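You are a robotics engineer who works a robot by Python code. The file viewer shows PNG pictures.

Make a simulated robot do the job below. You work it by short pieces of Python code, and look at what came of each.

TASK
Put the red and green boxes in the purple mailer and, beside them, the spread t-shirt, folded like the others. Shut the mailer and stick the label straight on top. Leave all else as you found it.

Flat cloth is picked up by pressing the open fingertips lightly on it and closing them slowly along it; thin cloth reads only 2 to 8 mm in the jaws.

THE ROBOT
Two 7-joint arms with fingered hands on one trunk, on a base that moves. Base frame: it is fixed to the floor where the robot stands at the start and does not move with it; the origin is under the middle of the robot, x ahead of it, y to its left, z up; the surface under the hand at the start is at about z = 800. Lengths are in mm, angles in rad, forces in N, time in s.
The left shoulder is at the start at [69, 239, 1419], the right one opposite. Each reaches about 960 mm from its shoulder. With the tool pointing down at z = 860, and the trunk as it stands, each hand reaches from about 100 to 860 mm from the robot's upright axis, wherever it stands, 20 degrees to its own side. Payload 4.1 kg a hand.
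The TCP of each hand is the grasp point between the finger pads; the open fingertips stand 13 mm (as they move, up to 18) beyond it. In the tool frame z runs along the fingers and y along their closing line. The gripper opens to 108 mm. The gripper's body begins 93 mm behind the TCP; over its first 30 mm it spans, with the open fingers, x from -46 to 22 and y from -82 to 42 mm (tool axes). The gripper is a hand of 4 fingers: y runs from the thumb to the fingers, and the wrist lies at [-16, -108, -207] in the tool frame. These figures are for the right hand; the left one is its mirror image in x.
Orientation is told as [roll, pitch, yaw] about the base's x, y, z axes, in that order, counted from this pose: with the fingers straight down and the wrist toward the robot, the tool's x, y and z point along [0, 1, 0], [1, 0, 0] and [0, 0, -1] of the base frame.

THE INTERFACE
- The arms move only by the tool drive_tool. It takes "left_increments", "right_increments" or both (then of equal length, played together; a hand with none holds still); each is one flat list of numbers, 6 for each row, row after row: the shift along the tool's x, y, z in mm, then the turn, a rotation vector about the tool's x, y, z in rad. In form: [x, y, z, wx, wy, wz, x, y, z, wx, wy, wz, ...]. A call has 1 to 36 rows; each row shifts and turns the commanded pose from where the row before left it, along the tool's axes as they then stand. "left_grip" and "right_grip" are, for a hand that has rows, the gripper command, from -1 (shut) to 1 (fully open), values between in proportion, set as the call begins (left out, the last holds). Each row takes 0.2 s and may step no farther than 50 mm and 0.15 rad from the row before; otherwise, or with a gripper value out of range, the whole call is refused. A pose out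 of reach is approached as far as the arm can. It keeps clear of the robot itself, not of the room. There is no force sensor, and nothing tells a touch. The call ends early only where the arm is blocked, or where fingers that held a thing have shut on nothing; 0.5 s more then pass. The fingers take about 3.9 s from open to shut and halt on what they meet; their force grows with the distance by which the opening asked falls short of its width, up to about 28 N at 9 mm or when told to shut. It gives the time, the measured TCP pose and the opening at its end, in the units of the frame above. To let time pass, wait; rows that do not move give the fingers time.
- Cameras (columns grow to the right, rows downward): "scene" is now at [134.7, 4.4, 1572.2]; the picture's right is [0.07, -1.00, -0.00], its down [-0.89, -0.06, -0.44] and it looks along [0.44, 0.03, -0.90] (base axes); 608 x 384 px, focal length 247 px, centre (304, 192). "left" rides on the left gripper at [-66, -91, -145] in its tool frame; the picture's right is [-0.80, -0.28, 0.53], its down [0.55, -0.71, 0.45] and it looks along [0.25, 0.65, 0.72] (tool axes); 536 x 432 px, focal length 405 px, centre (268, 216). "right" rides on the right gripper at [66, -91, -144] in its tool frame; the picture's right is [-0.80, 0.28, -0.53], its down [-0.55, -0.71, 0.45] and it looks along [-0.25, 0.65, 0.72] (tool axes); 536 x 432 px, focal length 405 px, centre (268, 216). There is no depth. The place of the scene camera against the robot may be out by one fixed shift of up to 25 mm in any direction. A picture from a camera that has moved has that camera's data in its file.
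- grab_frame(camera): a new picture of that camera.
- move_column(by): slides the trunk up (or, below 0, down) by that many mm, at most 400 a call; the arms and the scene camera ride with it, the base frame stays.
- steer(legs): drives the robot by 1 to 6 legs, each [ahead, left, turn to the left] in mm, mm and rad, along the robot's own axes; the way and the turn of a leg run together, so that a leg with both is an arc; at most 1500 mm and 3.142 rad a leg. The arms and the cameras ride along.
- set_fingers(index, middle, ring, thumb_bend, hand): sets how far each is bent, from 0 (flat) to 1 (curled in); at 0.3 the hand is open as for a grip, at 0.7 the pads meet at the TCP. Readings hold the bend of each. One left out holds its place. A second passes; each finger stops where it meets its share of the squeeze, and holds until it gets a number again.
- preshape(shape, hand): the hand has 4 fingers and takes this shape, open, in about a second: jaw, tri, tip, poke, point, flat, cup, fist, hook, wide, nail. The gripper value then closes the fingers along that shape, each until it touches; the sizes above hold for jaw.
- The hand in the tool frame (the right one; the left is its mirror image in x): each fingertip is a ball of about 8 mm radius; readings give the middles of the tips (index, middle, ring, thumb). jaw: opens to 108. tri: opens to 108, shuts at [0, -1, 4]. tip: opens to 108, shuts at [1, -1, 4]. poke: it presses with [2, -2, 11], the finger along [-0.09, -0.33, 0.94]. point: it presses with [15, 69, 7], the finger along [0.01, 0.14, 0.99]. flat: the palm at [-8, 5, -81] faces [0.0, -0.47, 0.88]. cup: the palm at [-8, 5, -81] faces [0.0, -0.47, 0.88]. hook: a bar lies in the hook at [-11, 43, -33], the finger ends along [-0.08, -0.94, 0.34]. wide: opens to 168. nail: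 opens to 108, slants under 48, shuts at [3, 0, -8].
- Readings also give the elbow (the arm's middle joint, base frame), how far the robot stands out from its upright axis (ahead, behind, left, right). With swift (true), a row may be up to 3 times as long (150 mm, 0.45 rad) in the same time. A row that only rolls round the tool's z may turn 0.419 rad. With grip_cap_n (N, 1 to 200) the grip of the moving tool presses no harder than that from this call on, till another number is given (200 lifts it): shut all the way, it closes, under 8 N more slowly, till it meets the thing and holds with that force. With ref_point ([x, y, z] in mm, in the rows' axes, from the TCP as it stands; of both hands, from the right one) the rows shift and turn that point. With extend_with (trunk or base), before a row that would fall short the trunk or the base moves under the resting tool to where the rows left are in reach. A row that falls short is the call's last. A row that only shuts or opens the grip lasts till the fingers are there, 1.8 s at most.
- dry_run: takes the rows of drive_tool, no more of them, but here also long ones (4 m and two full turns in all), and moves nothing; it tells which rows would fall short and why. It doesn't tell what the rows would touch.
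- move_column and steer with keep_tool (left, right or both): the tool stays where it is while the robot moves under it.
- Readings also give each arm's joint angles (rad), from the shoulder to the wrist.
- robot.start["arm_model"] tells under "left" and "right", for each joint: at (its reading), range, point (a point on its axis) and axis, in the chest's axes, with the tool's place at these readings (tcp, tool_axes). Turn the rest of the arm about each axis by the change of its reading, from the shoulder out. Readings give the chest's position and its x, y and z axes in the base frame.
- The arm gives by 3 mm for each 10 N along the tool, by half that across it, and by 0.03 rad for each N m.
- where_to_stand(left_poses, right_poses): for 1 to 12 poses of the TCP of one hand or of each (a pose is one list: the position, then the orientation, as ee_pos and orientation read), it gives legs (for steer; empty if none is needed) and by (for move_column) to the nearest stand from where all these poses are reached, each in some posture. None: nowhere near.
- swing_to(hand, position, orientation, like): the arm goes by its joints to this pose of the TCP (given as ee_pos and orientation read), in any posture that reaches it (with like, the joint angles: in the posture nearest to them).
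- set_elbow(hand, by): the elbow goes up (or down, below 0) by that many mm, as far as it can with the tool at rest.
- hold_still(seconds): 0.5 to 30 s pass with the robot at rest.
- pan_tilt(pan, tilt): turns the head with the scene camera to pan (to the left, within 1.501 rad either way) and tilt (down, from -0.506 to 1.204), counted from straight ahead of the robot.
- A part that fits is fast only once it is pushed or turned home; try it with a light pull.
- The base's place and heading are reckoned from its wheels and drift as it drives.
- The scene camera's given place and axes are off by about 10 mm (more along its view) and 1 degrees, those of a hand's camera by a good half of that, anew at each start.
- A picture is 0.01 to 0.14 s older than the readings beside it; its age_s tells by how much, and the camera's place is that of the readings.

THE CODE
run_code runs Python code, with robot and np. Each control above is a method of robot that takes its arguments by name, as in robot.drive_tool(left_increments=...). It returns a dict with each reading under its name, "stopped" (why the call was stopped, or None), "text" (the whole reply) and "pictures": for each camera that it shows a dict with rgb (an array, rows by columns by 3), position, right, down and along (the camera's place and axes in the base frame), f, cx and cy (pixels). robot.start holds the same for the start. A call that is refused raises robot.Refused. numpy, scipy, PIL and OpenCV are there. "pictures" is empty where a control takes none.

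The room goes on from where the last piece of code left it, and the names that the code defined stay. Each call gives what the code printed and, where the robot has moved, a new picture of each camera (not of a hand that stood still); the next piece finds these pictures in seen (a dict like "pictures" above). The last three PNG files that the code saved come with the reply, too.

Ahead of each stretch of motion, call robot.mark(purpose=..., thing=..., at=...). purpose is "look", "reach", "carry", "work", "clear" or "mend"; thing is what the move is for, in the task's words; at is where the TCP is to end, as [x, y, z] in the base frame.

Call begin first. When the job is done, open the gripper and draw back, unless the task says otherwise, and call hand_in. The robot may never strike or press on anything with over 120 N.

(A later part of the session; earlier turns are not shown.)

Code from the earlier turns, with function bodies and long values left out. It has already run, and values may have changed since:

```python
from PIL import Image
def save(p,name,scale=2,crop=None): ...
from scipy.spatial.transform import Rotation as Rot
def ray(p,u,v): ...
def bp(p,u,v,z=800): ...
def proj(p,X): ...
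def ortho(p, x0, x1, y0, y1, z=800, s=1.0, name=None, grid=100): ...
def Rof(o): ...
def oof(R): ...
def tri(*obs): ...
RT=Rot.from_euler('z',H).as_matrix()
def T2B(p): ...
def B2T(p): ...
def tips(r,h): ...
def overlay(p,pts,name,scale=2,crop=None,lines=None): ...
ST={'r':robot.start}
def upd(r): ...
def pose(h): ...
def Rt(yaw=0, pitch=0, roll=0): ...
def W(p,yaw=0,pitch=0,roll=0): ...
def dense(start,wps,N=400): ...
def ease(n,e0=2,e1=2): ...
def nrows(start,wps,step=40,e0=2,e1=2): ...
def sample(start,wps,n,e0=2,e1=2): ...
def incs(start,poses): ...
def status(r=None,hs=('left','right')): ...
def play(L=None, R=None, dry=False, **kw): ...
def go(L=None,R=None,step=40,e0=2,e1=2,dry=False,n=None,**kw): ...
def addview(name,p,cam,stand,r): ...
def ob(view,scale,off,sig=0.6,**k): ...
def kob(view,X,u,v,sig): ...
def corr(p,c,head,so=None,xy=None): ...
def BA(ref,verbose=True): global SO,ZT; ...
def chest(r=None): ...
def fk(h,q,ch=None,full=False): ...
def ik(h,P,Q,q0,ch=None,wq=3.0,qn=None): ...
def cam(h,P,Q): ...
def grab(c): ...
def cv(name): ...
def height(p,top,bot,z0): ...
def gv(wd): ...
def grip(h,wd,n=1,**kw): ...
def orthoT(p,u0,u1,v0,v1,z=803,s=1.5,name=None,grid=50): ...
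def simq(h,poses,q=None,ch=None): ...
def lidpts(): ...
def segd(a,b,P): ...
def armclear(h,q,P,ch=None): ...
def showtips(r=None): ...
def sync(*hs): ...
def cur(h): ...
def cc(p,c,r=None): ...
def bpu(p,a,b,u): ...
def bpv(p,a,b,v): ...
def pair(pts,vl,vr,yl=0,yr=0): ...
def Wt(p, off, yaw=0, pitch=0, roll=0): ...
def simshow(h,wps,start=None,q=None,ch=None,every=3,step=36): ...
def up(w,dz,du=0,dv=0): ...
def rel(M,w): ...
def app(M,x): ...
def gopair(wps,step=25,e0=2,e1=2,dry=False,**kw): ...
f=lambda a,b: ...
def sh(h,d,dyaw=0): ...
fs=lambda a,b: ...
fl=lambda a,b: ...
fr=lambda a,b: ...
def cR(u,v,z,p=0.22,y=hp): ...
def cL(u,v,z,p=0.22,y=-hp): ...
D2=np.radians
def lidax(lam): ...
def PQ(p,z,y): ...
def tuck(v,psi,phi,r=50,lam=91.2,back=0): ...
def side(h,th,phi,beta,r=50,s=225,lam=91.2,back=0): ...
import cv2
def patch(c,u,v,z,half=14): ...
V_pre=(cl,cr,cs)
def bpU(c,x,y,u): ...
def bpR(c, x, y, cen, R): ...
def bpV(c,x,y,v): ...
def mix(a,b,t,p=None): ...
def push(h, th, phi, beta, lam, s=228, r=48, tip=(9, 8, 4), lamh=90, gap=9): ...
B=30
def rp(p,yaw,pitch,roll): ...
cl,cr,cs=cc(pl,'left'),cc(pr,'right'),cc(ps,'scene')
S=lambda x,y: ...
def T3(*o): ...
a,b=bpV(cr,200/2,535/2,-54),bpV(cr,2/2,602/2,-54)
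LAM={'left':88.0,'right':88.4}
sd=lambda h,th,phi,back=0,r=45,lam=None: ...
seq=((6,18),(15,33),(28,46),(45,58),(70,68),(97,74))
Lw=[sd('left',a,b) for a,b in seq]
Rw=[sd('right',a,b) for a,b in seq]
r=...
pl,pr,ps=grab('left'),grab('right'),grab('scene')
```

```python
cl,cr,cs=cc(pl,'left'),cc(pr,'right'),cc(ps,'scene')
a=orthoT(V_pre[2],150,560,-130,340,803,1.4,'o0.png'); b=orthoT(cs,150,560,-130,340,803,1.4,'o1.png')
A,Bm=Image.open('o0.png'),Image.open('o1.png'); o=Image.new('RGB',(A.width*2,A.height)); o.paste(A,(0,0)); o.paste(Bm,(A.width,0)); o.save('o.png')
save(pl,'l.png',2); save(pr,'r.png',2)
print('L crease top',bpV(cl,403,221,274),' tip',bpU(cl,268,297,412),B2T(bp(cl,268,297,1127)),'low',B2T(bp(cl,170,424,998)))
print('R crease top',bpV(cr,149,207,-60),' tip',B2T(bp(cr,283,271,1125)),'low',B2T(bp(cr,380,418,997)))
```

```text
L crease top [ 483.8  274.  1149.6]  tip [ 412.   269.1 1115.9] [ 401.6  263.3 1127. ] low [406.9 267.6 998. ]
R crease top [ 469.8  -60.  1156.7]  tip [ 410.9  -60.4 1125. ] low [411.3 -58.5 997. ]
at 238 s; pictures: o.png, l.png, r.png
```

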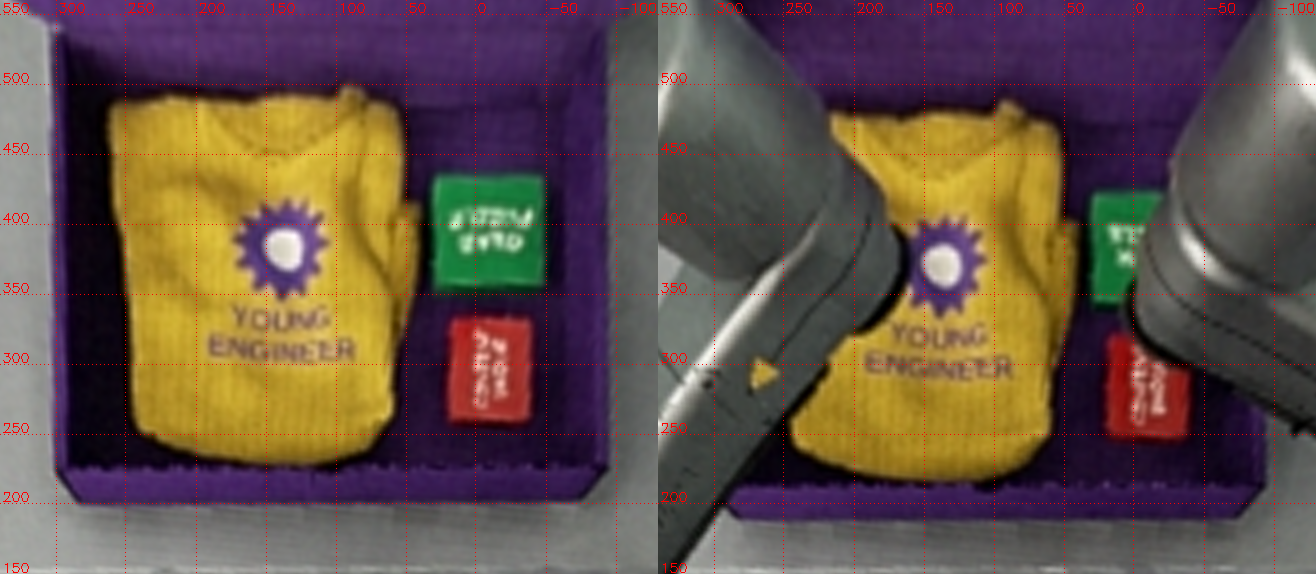

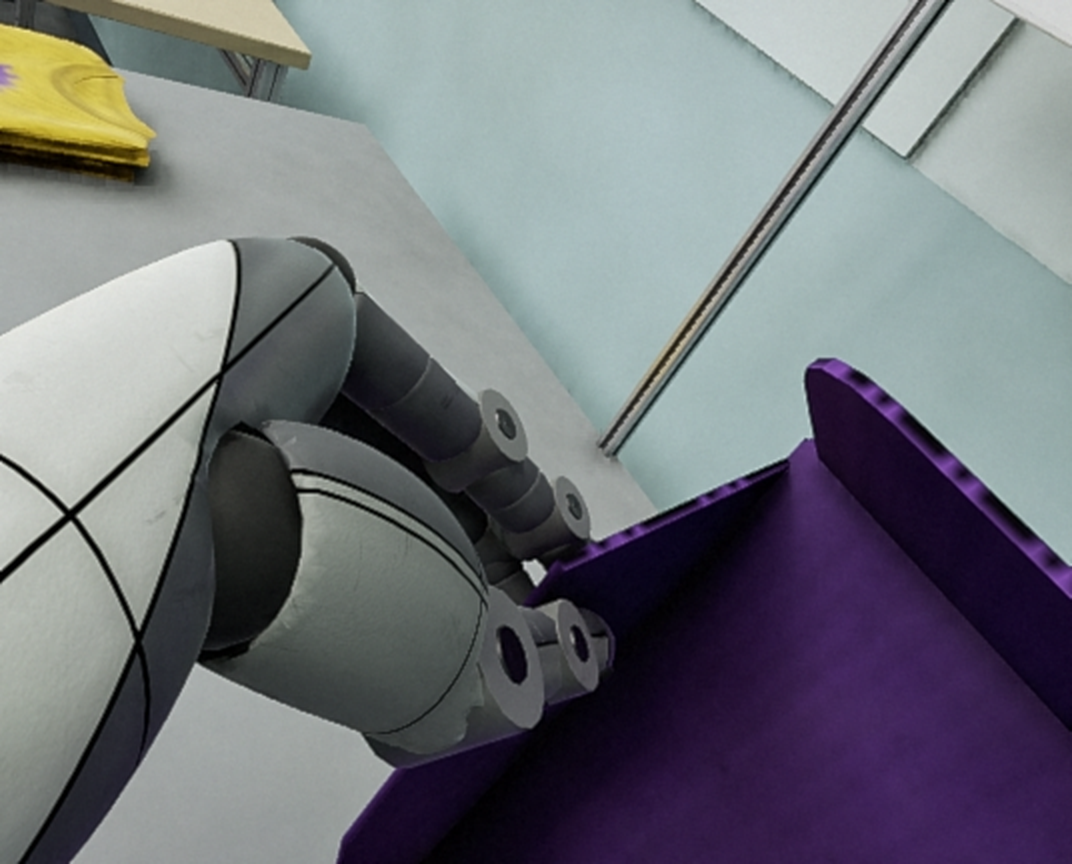

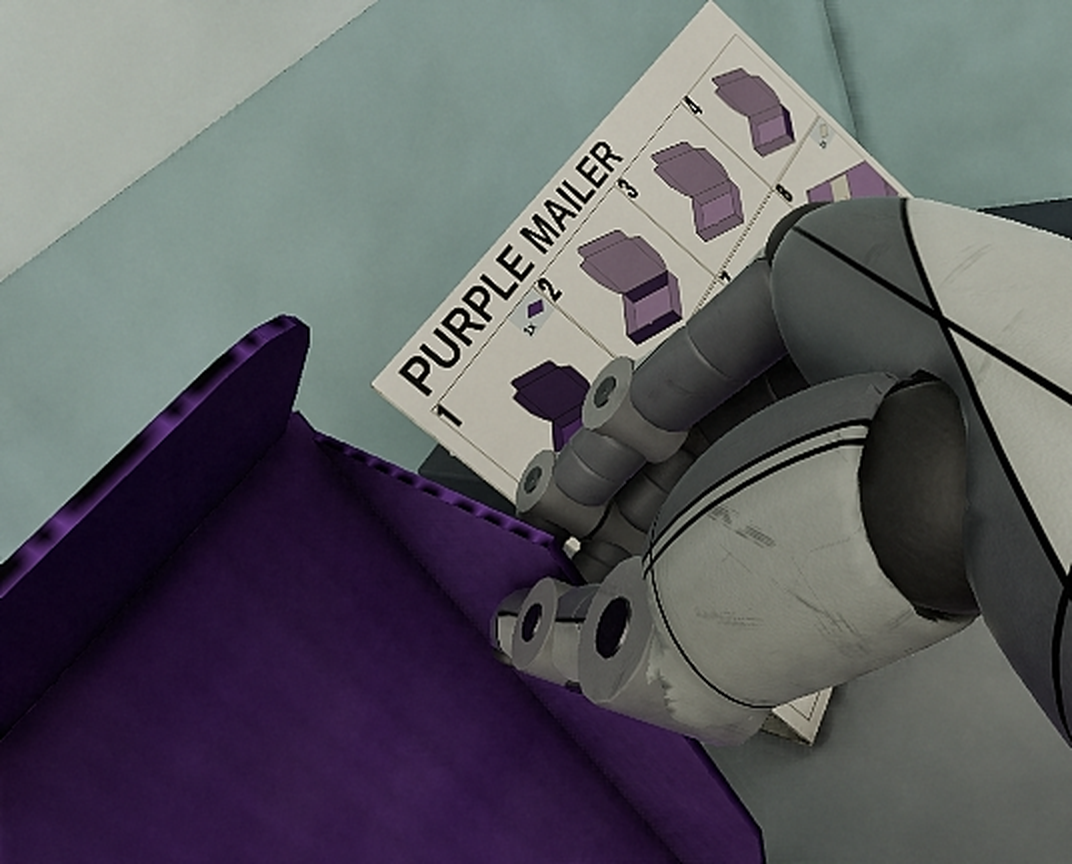

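```python
HG=np.array([472.5,0,878.]); VC={'left':273.5,'right':-60.5}
def lidrel(h):
    p=B2T(cur(h)[0]+cur(h)[1]@[0,0,4])-HG; return p
for h in ('left','right'):
    p=lidrel(h); print(h,p,np.hypot(p[0],p[2]),np.degrees(np.arctan2(p[2],-p[0])))
def lower(h,dl,db,dv=0,st=None):
    # rotate the pinch point about the hinge by dl deg (closing); the hand turns by dl-db about the same axis
    P,Q=st or cur(h); pt=B2T(P+Q@[0,0,4])
    R1=Rot.from_euler('y',-D2(dl)).as_matrix(); R2=RT@Rot.from_euler('y',-D2(dl-db)).as_matrix()@RT.T
    p=HG+R1@(pt-HG)+[0,dv,0]; Q2=R2@Q
    return (T2B(p)-Q2@[0,0,4],Q2)
for DL,DB in ((48,30),(54,34)):
    Lw=[lower('left',DL*t,DB*t) for t in np.linspace(0.125,1,8)]; Rw=[lower('right',DL*t,DB*t,2*min(1,2*t)) for t in np.linspace(0.125,1,8)]
    simshow('left',Lw,every=3); simshow('right',Rw,every=3); r=go(Lw,Rw,step=22,dry=True); print()
```

```text
left [-40.4 268.5 220.3] 223.9769699400645 79.61224308411127
right [-38.8 -54.5 220.7] 224.05942520921596 80.01603223757259
l [ 418.5  269.5 1098. ] e 0.0 q [0.12, 0.17, -0.68, 1.92, -0.88, -1.36, 2.38] elb [ -39.3  402.4 1044.2] wr [ 204.1  217.2 1176.4]
l [ 342.3  269.5 1064.1] e 0.0 q [-0.08, 0.26, -0.79, 1.93, -1.15, -1.26, 2.69] elb [-122.   435.  1042.8] wr [ 119.1  217.2 1112. ]
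l [ 296.2  269.5 1021.7] e 2.1 q [-0.34, 0.11, -0.61, 1.8, -1.56, -0.91, 2.95] elb [-221.2  376.8 1050.1] wr [  69.6  217.1 1048.3]
l [ 283.6  269.5 1005. ] e 20.8 q [-0.37, 0.11, -0.62, 1.8, -1.57, -0.91, 2.95] elb [-229.8  377.3 1052.6] wr [  60.3  216.5 1044. ]
l [277.9 269.5 996.1] e 30.3 q [-0.37, 0.12, -0.63, 1.8, -1.57, -0.92, 2.95] elb [-232.1  379.5 1053.5] wr [  56.3  216.1 1041.4]
r [ 420.   -55.2 1098.4] e 0.0 q [0.29, 0.48, -0.91, 1.99, -0.67, -1.59, 2.66] elb [  24.7 -269.2 1090.3] wr [ 206.2   -2.8 1178.3]
r [ 343.6  -53.5 1065.1] e 0.0 q [0.12, 0.53, -1.04, 1.99, -0.97, -1.54, 2.88] elb [ -44.2 -288.1 1079.7] wr [ 120.8   -1.  1114.5]
r [ 284.5  -53.5 1006.3] e 19.3 q [-0.41, 0.1, -0.54, 1.83, -1.57, -0.83, 2.95] elb [-240.2 -138.4 1056.8] wr [  61.3   -0.3 1045.3]
r [278.7 -53.5 997.6] e 28.8 q [-0.41, 0.11, -0.55, 1.83, -1.57, -0.84, 2.95] elb [-243.  -140.  1057.9] wr [  57.5    0.1 1043. ]
left hand would fall short: row 10, 11 (row 10: joint 7 at its end (1 is at the shoulder); short by 16.0 mm and 0.035 rad; another posture of the arm reaches the last pose; with extend_with the robot looks for a place from which the rows are in reach)
right hand would fall short: row 10, 11 (row 10: joint 7 at its end (1 is at the shoulder); short by 15.0 mm and 0.035 rad; another posture of the arm reaches the last pose; with extend_with the robot looks for a place from which the rows are in reach)
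left fingertips at the last pose, as now bent (base frame): [[349.0, 188.0, 1005.0], [345.0, 190.0, 986.0], [339.0, 195.0, 969.0], [338.0, 176.0, 996.0]]
right fingertips at the last pose, as now bent (base frame): [[261.0, -136.0, 1006.0], [256.0, -134.0, 988.0], [248.0, -139.0, 972.0], [257.0, -119.0, 997.0]]

l [ 417.2  269.5 1097.7] e 0.0 q [0.12, 0.17, -0.68, 1.92, -0.88, -1.36, 2.39] elb [ -40.7  402.9 1044. ] wr [ 202.7  217.2 1175.6]
l [ 332.8  269.5 1057.2] e 0.0 q [-0.1, 0.27, -0.81, 1.91, -1.19, -1.25, 2.74] elb [-130.9  440.  1044.1] wr [ 108.8  217.2 1101.1]
l [ 284.3  269.5 1006. ] e 18.7 q [-0.37, 0.11, -0.62, 1.8, -1.57, -0.91, 2.95] elb [-229.5  377.2 1052.5] wr [  60.7  216.6 1044.1]
l [272.1 269.5 986. ] e 40.0 q [-0.38, 0.12, -0.63, 1.79, -1.57, -0.93, 2.95] elb [-234.6  381.2 1054.3] wr [  52.3  215.6 1038.2]
l [266.7 269.5 975.4] e 50.7 q [-0.38, 0.13, -0.64, 1.79, -1.57, -0.94, 2.95] elb [-236.3  383.  1055. ] wr [  49.   215.  1034.8]
r [ 418.7  -55.2 1098.1] e 0.0 q [0.29, 0.49, -0.92, 1.99, -0.67, -1.59, 2.66] elb [  23.5 -269.5 1090. ] wr [ 204.8   -2.8 1177.6]
r [ 334.   -53.5 1058.2] e 0.0 q [0.1, 0.53, -1.06, 1.97, -1.0, -1.54, 2.92] elb [ -52.4 -290.3 1079.4] wr [ 110.4   -1.  1103.7]
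r [ 285.2  -53.5 1007.4] e 17.2 q [-0.4, 0.1, -0.54, 1.83, -1.57, -0.83, 2.95] elb [-239.8 -138.6 1056.7] wr [  61.7   -0.4 1045.4]
r [272.8 -53.5 987.4] e 38.6 q [-0.42, 0.11, -0.55, 1.82, -1.57, -0.85, 2.95] elb [-245.7 -141.4 1058.9] wr [  53.7    0.5 1039.8]
r [267.3 -53.5 976.9] e 49.4 q [-0.42, 0.12, -0.56, 1.82, -1.57, -0.85, 2.95] elb [-247.6 -142.9 1059.7] wr [  50.5    1.1 1036.6]
left hand would fall short: row 9, 10, 11, 12 (row 9: joint 7 at its end (1 is at the shoulder); short by 5.0 mm and 0.017 rad; another posture of the arm reaches the last pose; with extend_with the robot looks for a place from which the rows are in reach)
right hand would fall short: row 10, 11, 12 (row 10: joint 7 at its end (1 is at the shoulder); short by 22.0 mm and 0.052 rad; another posture of the arm reaches the last pose; with extend_with the robot looks for a place from which the rows are in reach)
left fingertips at the last pose, as now bent (base frame): [[338.0, 191.0, 984.0], [334.0, 193.0, 966.0], [329.0, 198.0, 949.0], [327.0, 179.0, 975.0]]
right fingertips at the last pose, as now bent (base frame): [[249.0, -132.0, 986.0], [245.0, -131.0, 968.0], [237.0, -136.0, 951.0], [246.0, -116.0, 976.0]]
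at 238 s; pictures: scene
```

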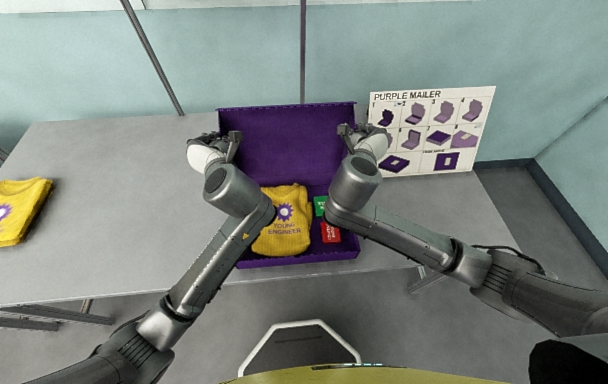

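```python
c0,C0=chest()
print(ST['r']['stands out'],ST['r']['trunk travel left (down, up)'])
DL,DB=54,32
Lw=[lower('left',DL*t,DB*t) for t in np.linspace(0.125,1,8)]; Rw=[lower('right',DL*t,DB*t,2*min(1,2*t)) for t in np.linspace(0.125,1,8)]
for du,dz in ((0,-120),(0,-200),(-100,0),(-160,0)):
    print('---',du,dz)
    for h,w in (('left',Lw),('right',Rw)):
        q=np.array(ST['r'][h+'_joint angles'])
        for k in np.linspace(0.2,1,5):
            ch=(c0+T2B([du*k,0,dz*k]),C0); q,e=ik(h,*cur(h),q,ch,wq=2.0)
        simshow(h,w,q=q,ch=ch,every=9)
```

```text
[630.0, 290.0, 350.0, 470.0] [-926.0, 14.0]
--- 0 -120
l [ 417.2  269.5 1097.7] e 0.0 q [0.29, 0.11, -0.62, 2.14, -0.8, -1.62, 2.1] elb [ 26.4 374.9 939.9] wr [ 202.5  217.2 1175.2]
l [266.7 269.5 975.3] e 0.5 q [-0.3, 0.27, -0.78, 1.98, -1.54, -1.13, 2.95] elb [-209.3  434.4  934.4] wr [ 38.5 217.1 972.2]
r [ 418.7  -55.2 1098.1] e 0.0 q [0.45, 0.46, -0.83, 2.22, -0.56, -1.84, 2.42] elb [  84.  -254.8  992.8] wr [ 204.6   -2.8 1177.2]
r [267.3 -53.5 976.8] e 0.5 q [-0.34, 0.28, -0.72, 2.01, -1.53, -1.07, 2.95] elb [-221.4 -203.3  940.1] wr [ 39.2  -0.9 975.3]
--- 0 -200
l [ 417.2  269.5 1097.7] e 0.0 q [0.48, 0.06, -0.56, 2.22, -0.76, -1.81, 1.93] elb [ 91.2 349.9 889.9] wr [ 202.5  217.2 1175.2]
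l [266.7 269.5 975.3] e 0.0 q [-0.08, 0.39, -0.98, 2.2, -1.36, -1.44, 2.72] elb [-128.3  479.2  854.7] wr [ 38.5 217.2 971.7]
r [ 418.7  -55.2 1098.1] e 0.0 q [0.55, 0.32, -0.65, 2.28, -0.57, -1.95, 2.13] elb [ 122.3 -198.2  918.2] wr [ 204.6   -2.8 1177.2]
r [267.3 -53.5 976.8] e 0.0 q [0.04, 0.55, -1.1, 2.25, -1.26, -1.63, 2.79] elb [ -78.4 -296.6  879.4] wr [ 39.1  -1.  974.8]
--- -100 0
l [ 417.2  269.5 1097.7] e 0.0 q [0.33, 0.15, -0.59, 1.66, -0.78, -1.27, 2.43] elb [ -60.5  391.1 1066.1] wr [ 202.5  217.2 1175.2]
l [ 284.3  269.5 1005.9] e 16.7 q [-0.17, -0.01, -0.45, 1.61, -1.57, -0.79, 2.95] elb [-249.9  342.2 1037. ] wr [  57.7  218.1 1035.7]
l [272.1 269.5 985.8] e 38.1 q [-0.2, 0.0, -0.46, 1.62, -1.57, -0.79, 2.95] elb [-259.4  345.4 1037.9] wr [  47.1  218.9 1029.8]
l [266.7 269.5 975.3] e 49.0 q [-0.21, 0.01, -0.47, 1.62, -1.57, -0.79, 2.95] elb [-263.1  347.  1038.2] wr [  42.8  219.2 1026.5]
r [ 418.7  -55.2 1098.1] e 0.0 q [0.45, 0.45, -0.85, 1.73, -0.55, -1.45, 2.68] elb [ -13.1 -248.5 1111.8] wr [ 204.6   -2.8 1177.2]
r [ 285.2  -53.5 1007.3] e 14.0 q [-0.2, -0.0, -0.38, 1.64, -1.57, -0.73, 2.95] elb [-256.  -107.1 1037.8] wr [  58.7   -1.6 1035.6]
r [272.7 -53.5 987.3] e 35.5 q [-0.22, 0.0, -0.39, 1.64, -1.57, -0.73, 2.95] elb [-265.9 -109.1 1039. ] wr [  48.1   -2.3 1030. ]
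r [267.3 -53.5 976.8] e 46.4 q [-0.23, 0.01, -0.4, 1.64, -1.57, -0.73, 2.95] elb [-269.8 -110.3 1039.5] wr [  43.8   -2.6 1026.9]
--- -160 0
l [ 417.2  269.5 1097.7] e 0.0 q [0.45, 0.14, -0.55, 1.47, -0.73, -1.2, 2.47] elb [ -74.   382.5 1087.8] wr [ 202.5  217.2 1175.2]
l [ 284.3  269.5 1005.9] e 15.9 q [-0.04, -0.06, -0.35, 1.48, -1.57, -0.73, 2.95] elb [-257.3  325.9 1036.6] wr [  56.6  218.6 1034.9]
l [272.1 269.5 985.8] e 36.6 q [-0.07, -0.05, -0.36, 1.49, -1.57, -0.73, 2.95] elb [-268.8  328.7 1036.1] wr [  44.6  220.3 1028.3]
l [266.7 269.5 975.3] e 47.2 q [-0.08, -0.05, -0.37, 1.49, -1.57, -0.73, 2.95] elb [-273.5  330.1 1036. ] wr [  39.6  221.  1024.9]
r [ 418.7  -55.2 1098.1] e 0.0 q [0.56, 0.42, -0.83, 1.54, -0.5, -1.35, 2.71] elb [ -36.  -231.1 1130. ] wr [ 204.6   -2.8 1177.2]
r [ 285.2  -53.5 1007.3] e 12.6 q [-0.06, -0.05, -0.29, 1.5, -1.57, -0.68, 2.95] elb [-261.5  -92.8 1036.1] wr [  57.6   -2.  1034.1]
r [272.7 -53.5 987.3] e 33.4 q [-0.09, -0.04, -0.3, 1.51, -1.57, -0.68, 2.95] elb [-273.4  -94.5 1035.9] wr [  45.7   -3.4 1027.9]
r [267.3 -53.5 976.8] e 44.0 q [-0.1, -0.04, -0.31, 1.51, -1.57, -0.67, 2.95] elb [-278.2  -95.5 1035.9] wr [  40.7   -4.1 1024.6]
at 238 s; pictures: none, as the robot has not moved
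```

```python
ST0={h:cur(h) for h in ('left','right')}
DL,DB=55,34
lw=lambda h,dl:lower(h,dl,DB*(dl/DL)**1.25,(2.5*min(1,dl/25) if h=='right' else 0),ST0[h])
robot.mark(purpose='work',thing='purple mailer: lower the lid with the side flaps inside',at=lw('right',DL)[0].tolist())
Lw=[lw('left',d) for d in np.linspace(4,32,8)]; Rw=[lw('right',d) for d in np.linspace(4,32,8)]
r=go(Lw,Rw,step=18,dry=True)
if 'every row is in reach' in r['text']:
    r=go(Lw,Rw,step=18,e1=1,grip_cap_n=6.5)
status(); showtips()
pl,pr,ps=grab('left'),grab('right'),grab('scene')
save(ps,'s.png',4,(160,80,420,320))
```

```text
every row is in reach
left fingertips at the last pose, as now bent (base frame): [[388.0, 177.0, 1053.0], [383.0, 180.0, 1034.0], [376.0, 185.0, 1018.0], [376.0, 165.0, 1044.0]]
right fingertips at the last pose, as now bent (base frame): [[300.0, -146.0, 1054.0], [294.0, -144.0, 1036.0], [285.0, -148.0, 1020.0], [296.0, -129.0, 1045.0]]
t 240.6 stopped None base [-140.9, 161.3, -0.264] chest z 1419.2
left T [ 315.6  271.3 1046.7] rpy [-1.335, -0.08, 1.314] w 0.0 elb [-143.1  453.3 1049.1] q [-0.129, 0.312, -0.84, 1.855, -1.321, -1.241, 2.923]
right T [ 316.5  -56.2 1047.7] rpy [1.328, -0.073, -1.313] w 0.0 elb [-102.4 -271.1 1066. ] q [-0.03, 0.473, -0.967, 1.904, -1.196, -1.405, 2.99]
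left tips [[324.0, 275.9, 1055.0], [318.6, 277.2, 1037.2], [311.1, 281.0, 1019.4], [316.4, 261.8, 1046.1]] tool [[-9.2, 7.2, 5.0], [9.4, 5.7, 3.7], [28.7, 6.0, -0.1], [-0.9, -9.0, 3.1]]
right tips [[325.8, -63.4, 1056.0], [321.7, -62.7, 1039.0], [312.8, -66.3, 1022.4], [317.0, -47.7, 1047.4]] tool [[9.1, 9.9, 5.2], [-8.1, 6.9, 5.5], [-26.6, 6.9, 0.3], [0.9, -8.1, 2.5]]
at 241 s; pictures: scene, right, left, s.png
```

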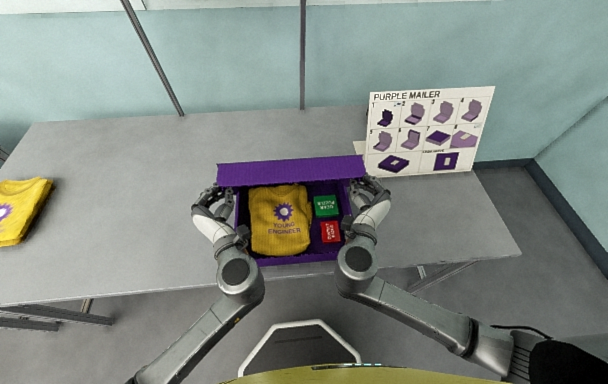

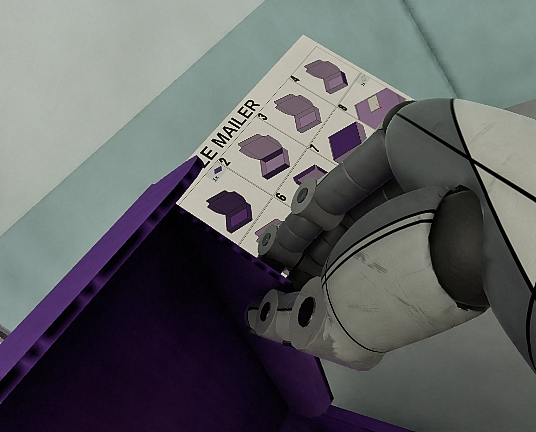

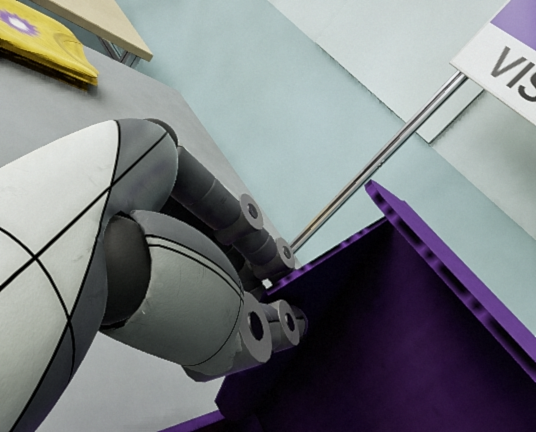

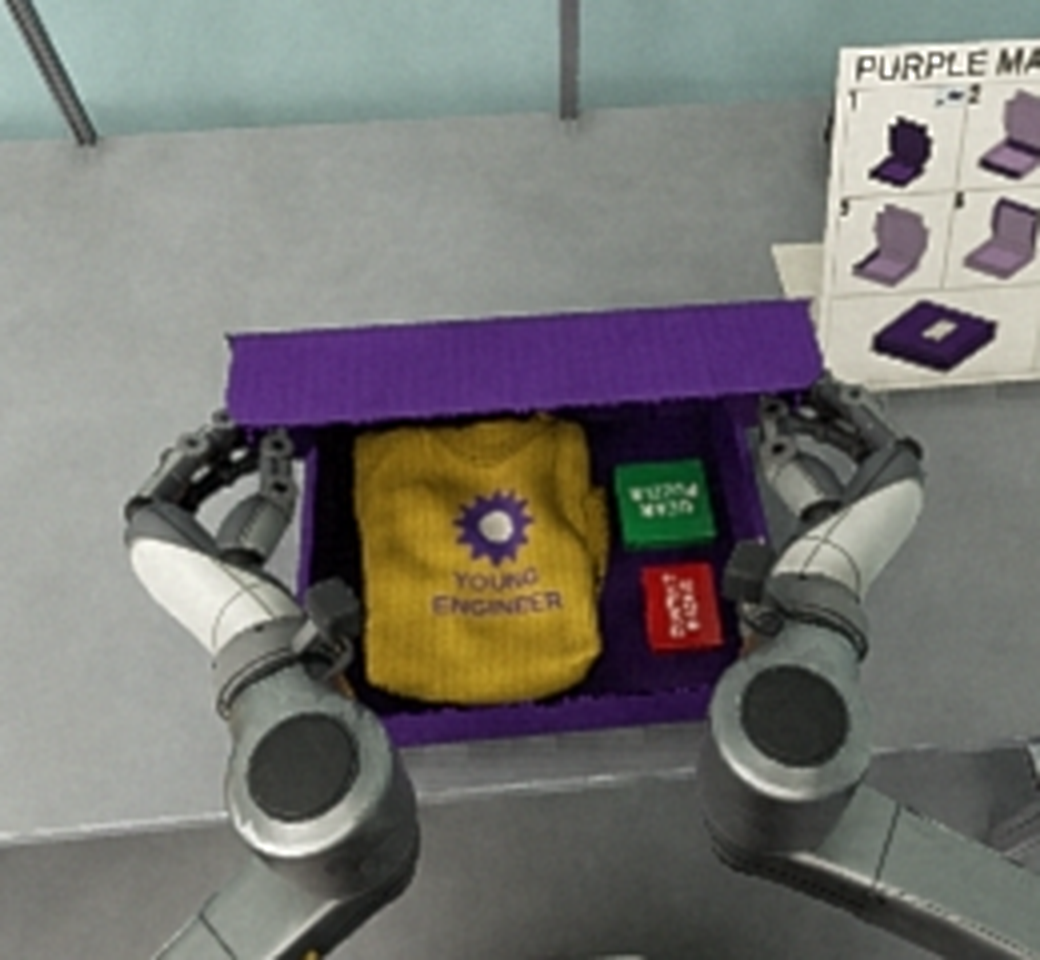

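```python
cl,cr,cs=cc(pl,'left'),cc(pr,'right'),cc(ps,'scene')
def bright(p,g=0.55): return (255*(p['rgb']/255.)**g).astype(np.uint8)
def drawT(c,img,lines,scale,crop,name,col=(255,255,0)):
    im=Image.fromarray(img).crop(crop); im=np.array(im.resize((int(im.width*scale),int(im.height*scale)),Image.LANCZOS))
    for L in lines:
        L=np.array(L,float); P=np.vstack([np.linspace(a,b,12) for a,b in zip(L[:-1],L[1:])])@RT.T
        ok=(P-c['position'])@c['along']>10; uv=(proj(c,P[ok])+0.5-crop[:2])*scale
        for x,y in uv: cv2.circle(im,(int(x),int(y)),1,col,-1)
    Image.fromarray(im).save(name)
def model(lam,thL=95,thR=95,psi=54.5,hg=None):
    hg=HG if hg is None else hg; e,f=lidax(lam); out=[]
    for h,th in (('left',thL),('right',thR)):
        o=np.array([0,1. if h=='left' else -1.,0]); d=o*np.cos(D2(th))+f*np.sin(D2(th))
        out.append([hg+[0,VC[h],0]+s*e+r*d for s,r in ((2,8),(14,23),(52,42),(117,64),(247,64),(271,0))])
    d=e*np.cos(D2(psi))+f*np.sin(D2(psi))
    out.append([hg+[0,v,0]+277*e+r*d for v,r in ((269,0),(269,66),(-55,66),(-55,0),(269,0))])
    for v in (276,284,-65,-75): out.append([[hg[0],v,875],[hg[0]-283,v,875]])
    out.append([[hg[0]-282,284,875],[hg[0]-282,-75,875]])
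    return out
m=model(58.5)
drawT(cl,bright(pl),m,3,(130,160,480,432),'l.png'); drawT(cr,bright(pr),m,3,(80,140,430,432),'r.png'); drawT(cs,bright(ps,0.8),m,5,(190,130,400,290),'s.png')
```

```text
at 241 s; pictures: l.png, r.png, s.png
```

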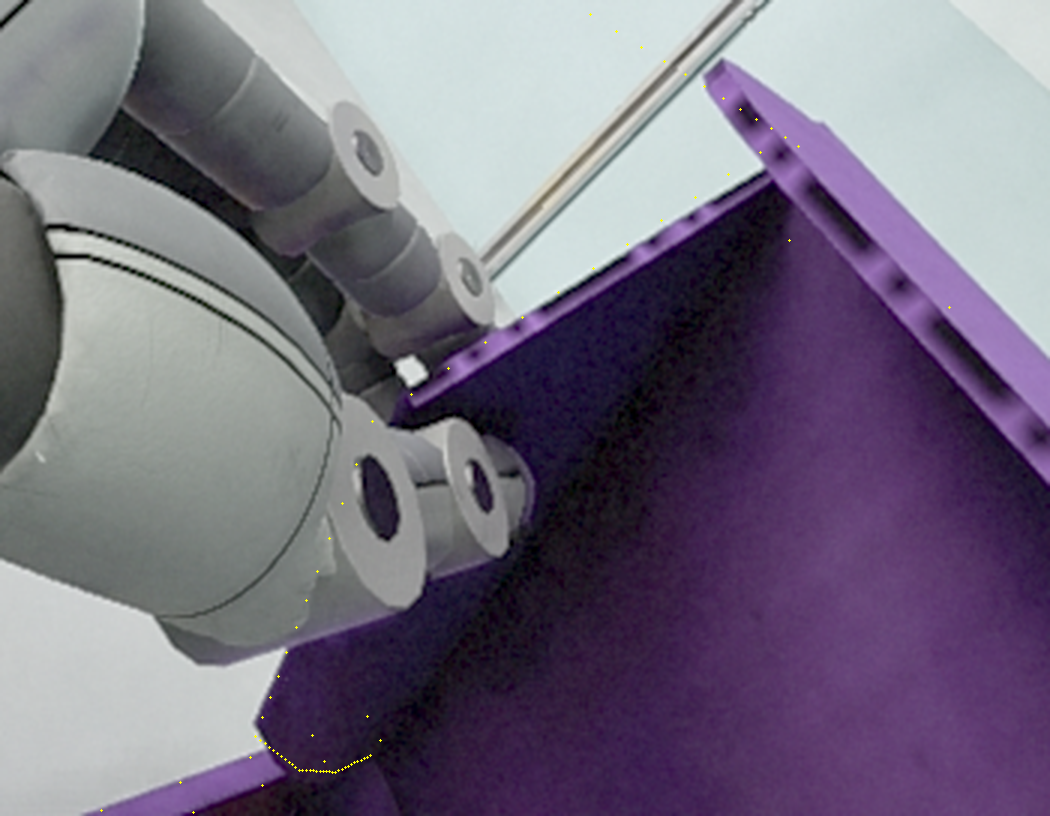

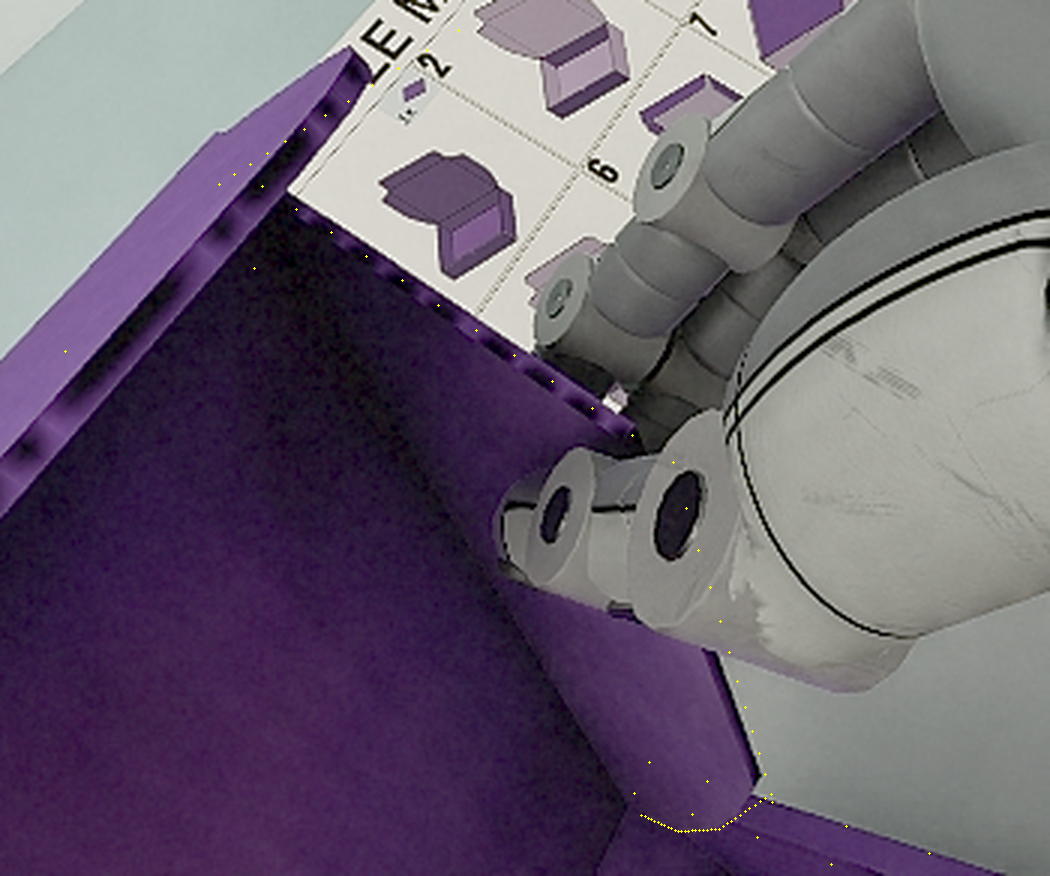

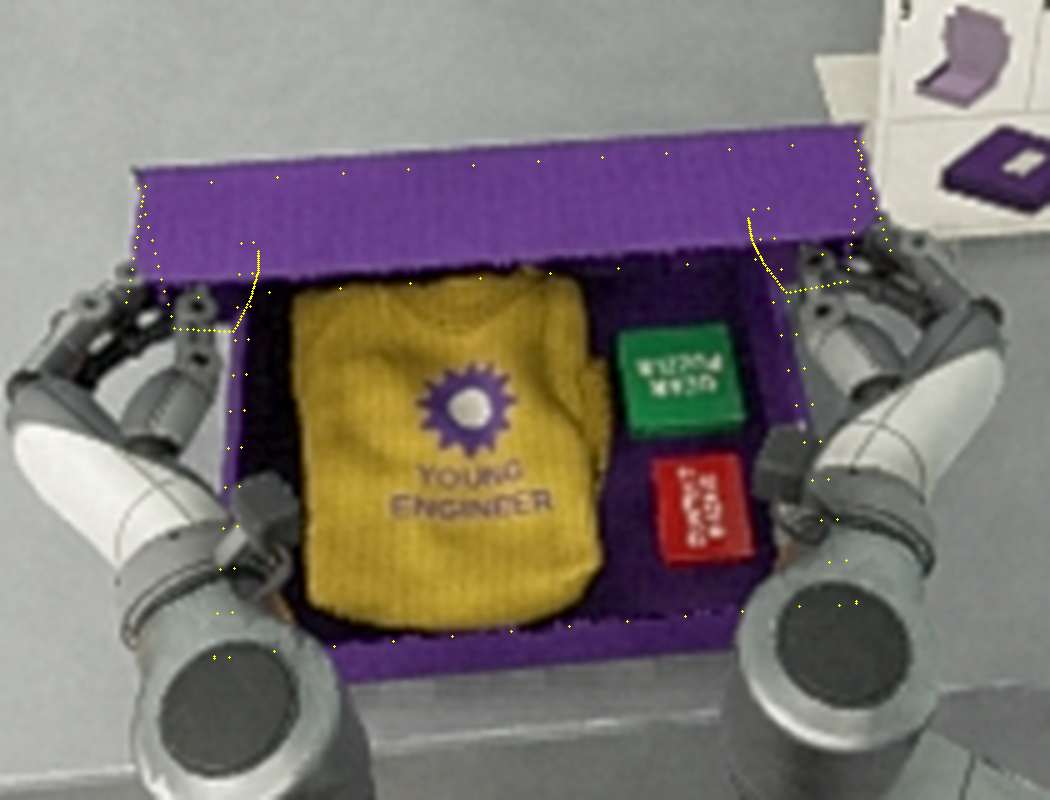

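```python
r=upd(robot.move_column(by=-200,keep_tool='both')); print(r['text'][:300]); status(); showtips()
for h in ('left','right'): print(h,B2T(pose(h)[0]-cur(h)[0]),np.round(Rot.from_matrix(pose(h)[1]@cur(h)[1].T).as_rotvec(),3))
DL=56
Lw=[lw('left',d) for d in np.linspace(36,56,6)]; Rw=[lw('right',d) for d in np.linspace(36,56,6)]
r=go(Lw,Rw,step=16,dry=True)
```

```text
clock: 244.3
left_ee_pos: [377.1, 176.9, 1046.0]
left_orientation: [-1.332, -0.079, 1.042]
left_gripper_width: 0.0
left_shape: jaw
left_bend: [0.68, 0.7, 0.71, 0.7]
left_fingertips: [[-9.2, 7.2, 5.0], [9.4, 5.7, 3.7], [28.7, 6.0, -0.1], [-0.9, -9.0, 3.1]]
left_joint angles: [0.051, 0.155, -0.806, 2.
t 244.3 stopped None base [-140.9, 161.3, -0.264] chest z 1219.6
left T [ 316.3  271.1 1046. ] rpy [-1.332, -0.079, 1.312] w 0.0 elb [-69.8 394.7 840. ] q [0.051, 0.155, -0.806, 2.335, -1.136, -1.485, 2.232]
right T [ 317.1  -56.8 1046.7] rpy [1.328, -0.075, -1.315] w 0.0 elb [ -21.6 -233.2  863. ] q [0.166, 0.372, -0.892, 2.389, -1.04, -1.686, 2.365]
left tips [[324.7, 275.6, 1054.3], [319.2, 277.0, 1036.5], [311.7, 280.7, 1018.7], [317.1, 261.6, 1045.4]] tool [[-9.2, 7.2, 5.0], [9.4, 5.7, 3.7], [28.7, 6.0, -0.1], [-0.9, -9.0, 3.1]]
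right tips [[326.5, -63.9, 1055.0], [321.2, -64.1, 1036.6], [312.5, -64.7, 1021.3], [317.6, -48.3, 1046.4]] tool [[9.1, 9.9, 5.2], [-9.9, 7.3, 4.6], [-26.6, 4.6, -0.1], [0.9, -8.1, 2.5]]
left [-1.5  1.6  1.6] [-0. -0.  0.]
right [-1.7 -3.8  1.2] [ 0. -0. -0.]
every row is in reach
left fingertips at the last pose, as now bent (base frame): [[334.0, 192.0, 977.0], [332.0, 194.0, 959.0], [327.0, 199.0, 941.0], [324.0, 180.0, 968.0]]
right fingertips at the last pose, as now bent (base frame): [[246.0, -131.0, 979.0], [244.0, -130.0, 960.0], [237.0, -129.0, 943.0], [243.0, -114.0, 969.0]]
at 244 s; pictures: scene
```

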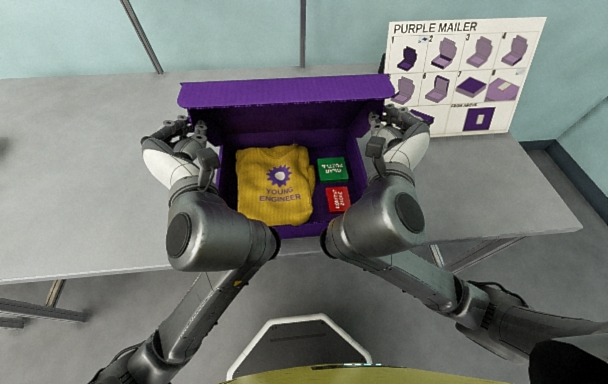

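```python
import re
def cmdoff():
    r=robot.dry_run(left_increments=[0.]*6,right_increments=[0.]*6); o={}
    for h in ('left','right'):
        t=np.array(eval(re.search(h+r' fingertips at the last pose.*?: (\[\[.*?\]\])',r['text']).group(1)))
        P,Q=cur(h); pred=P+np.array(ST['r'][h+'_fingertips'])@Q.T; o[h]=(t-pred).mean(0); print(h,'internal - tracked',B2T(o[h]))
    return o
o=cmdoff()
ps=grab('scene'); cs=cc(ps,'scene')
drawT(cs,bright(ps,0.6),model(59.5),4,(150,60,430,260),'s.png')
```

```text
left internal - tracked [0.1 0.  0.1]
right internal - tracked [-0.3  0.  -0.1]
at 244 s; pictures: scene, s.png
```

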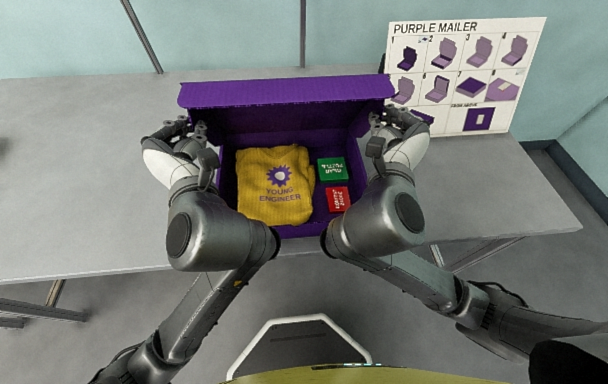

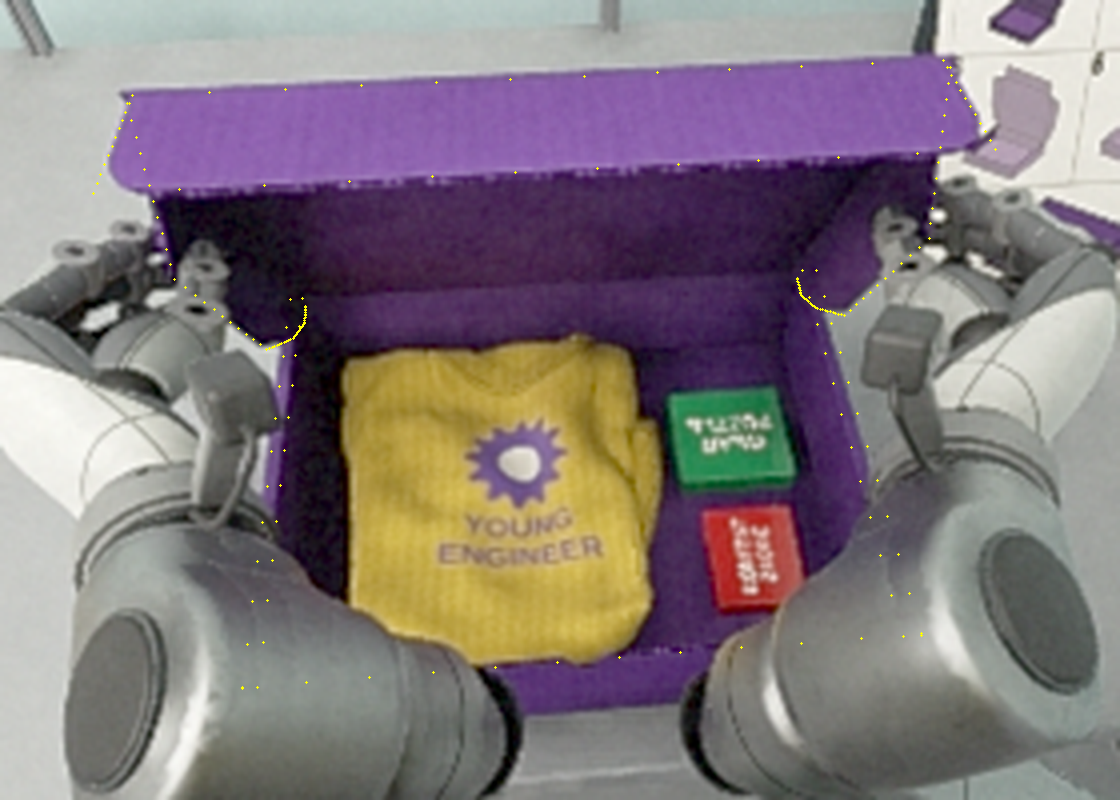

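```python
r=go(Lw,Rw,step=16,e0=1,e1=2)
status(); showtips()
pl,pr,ps=grab('left'),grab('right'),grab('scene')
cl,cr,cs=cc(pl,'left'),cc(pr,'right'),cc(ps,'scene')
m=model(35.5)
drawT(cl,bright(pl),m,2,(0,0,536,432),'l.png'); drawT(cr,bright(pr),m,2,(0,0,536,432),'r.png'); drawT(cs,bright(ps,0.6),m,4,(150,80,430,280),'s.png')
```

```text
t 246.5 stopped None base [-140.9, 161.3, -0.264] chest z 1219.4
left T [262.2 271.6 970.3] rpy [-1.456, -0.112, 1.326] w 0.0 elb [-155.1  466.5  853. ] q [-0.15, 0.354, -0.932, 2.19, -1.401, -1.368, 2.73]
right T [262.2 -56.6 971. ] rpy [1.452, -0.11, -1.322] w 0.0 elb [-114.4 -283.8  872. ] q [-0.056, 0.508, -1.021, 2.236, -1.319, -1.527, 2.791]
left tips [[269.5, 276.1, 979.6], [266.9, 278.2, 960.9], [261.1, 281.3, 942.6], [262.9, 260.7, 970.3]] tool [[-9.2, 7.2, 5.0], [9.8, 6.5, 4.1], [28.7, 6.0, -0.1], [-1.5, -10.3, 3.2]]
right tips [[270.4, -63.7, 980.5], [267.6, -63.9, 961.5], [260.9, -64.7, 945.3], [262.6, -47.1, 971.0]] tool [[9.1, 9.9, 5.2], [-9.9, 7.3, 4.6], [-26.6, 4.6, -0.1], [1.3, -9.1, 2.6]]
at 247 s; pictures: scene, right, left, l.png, r.png, s.png
```

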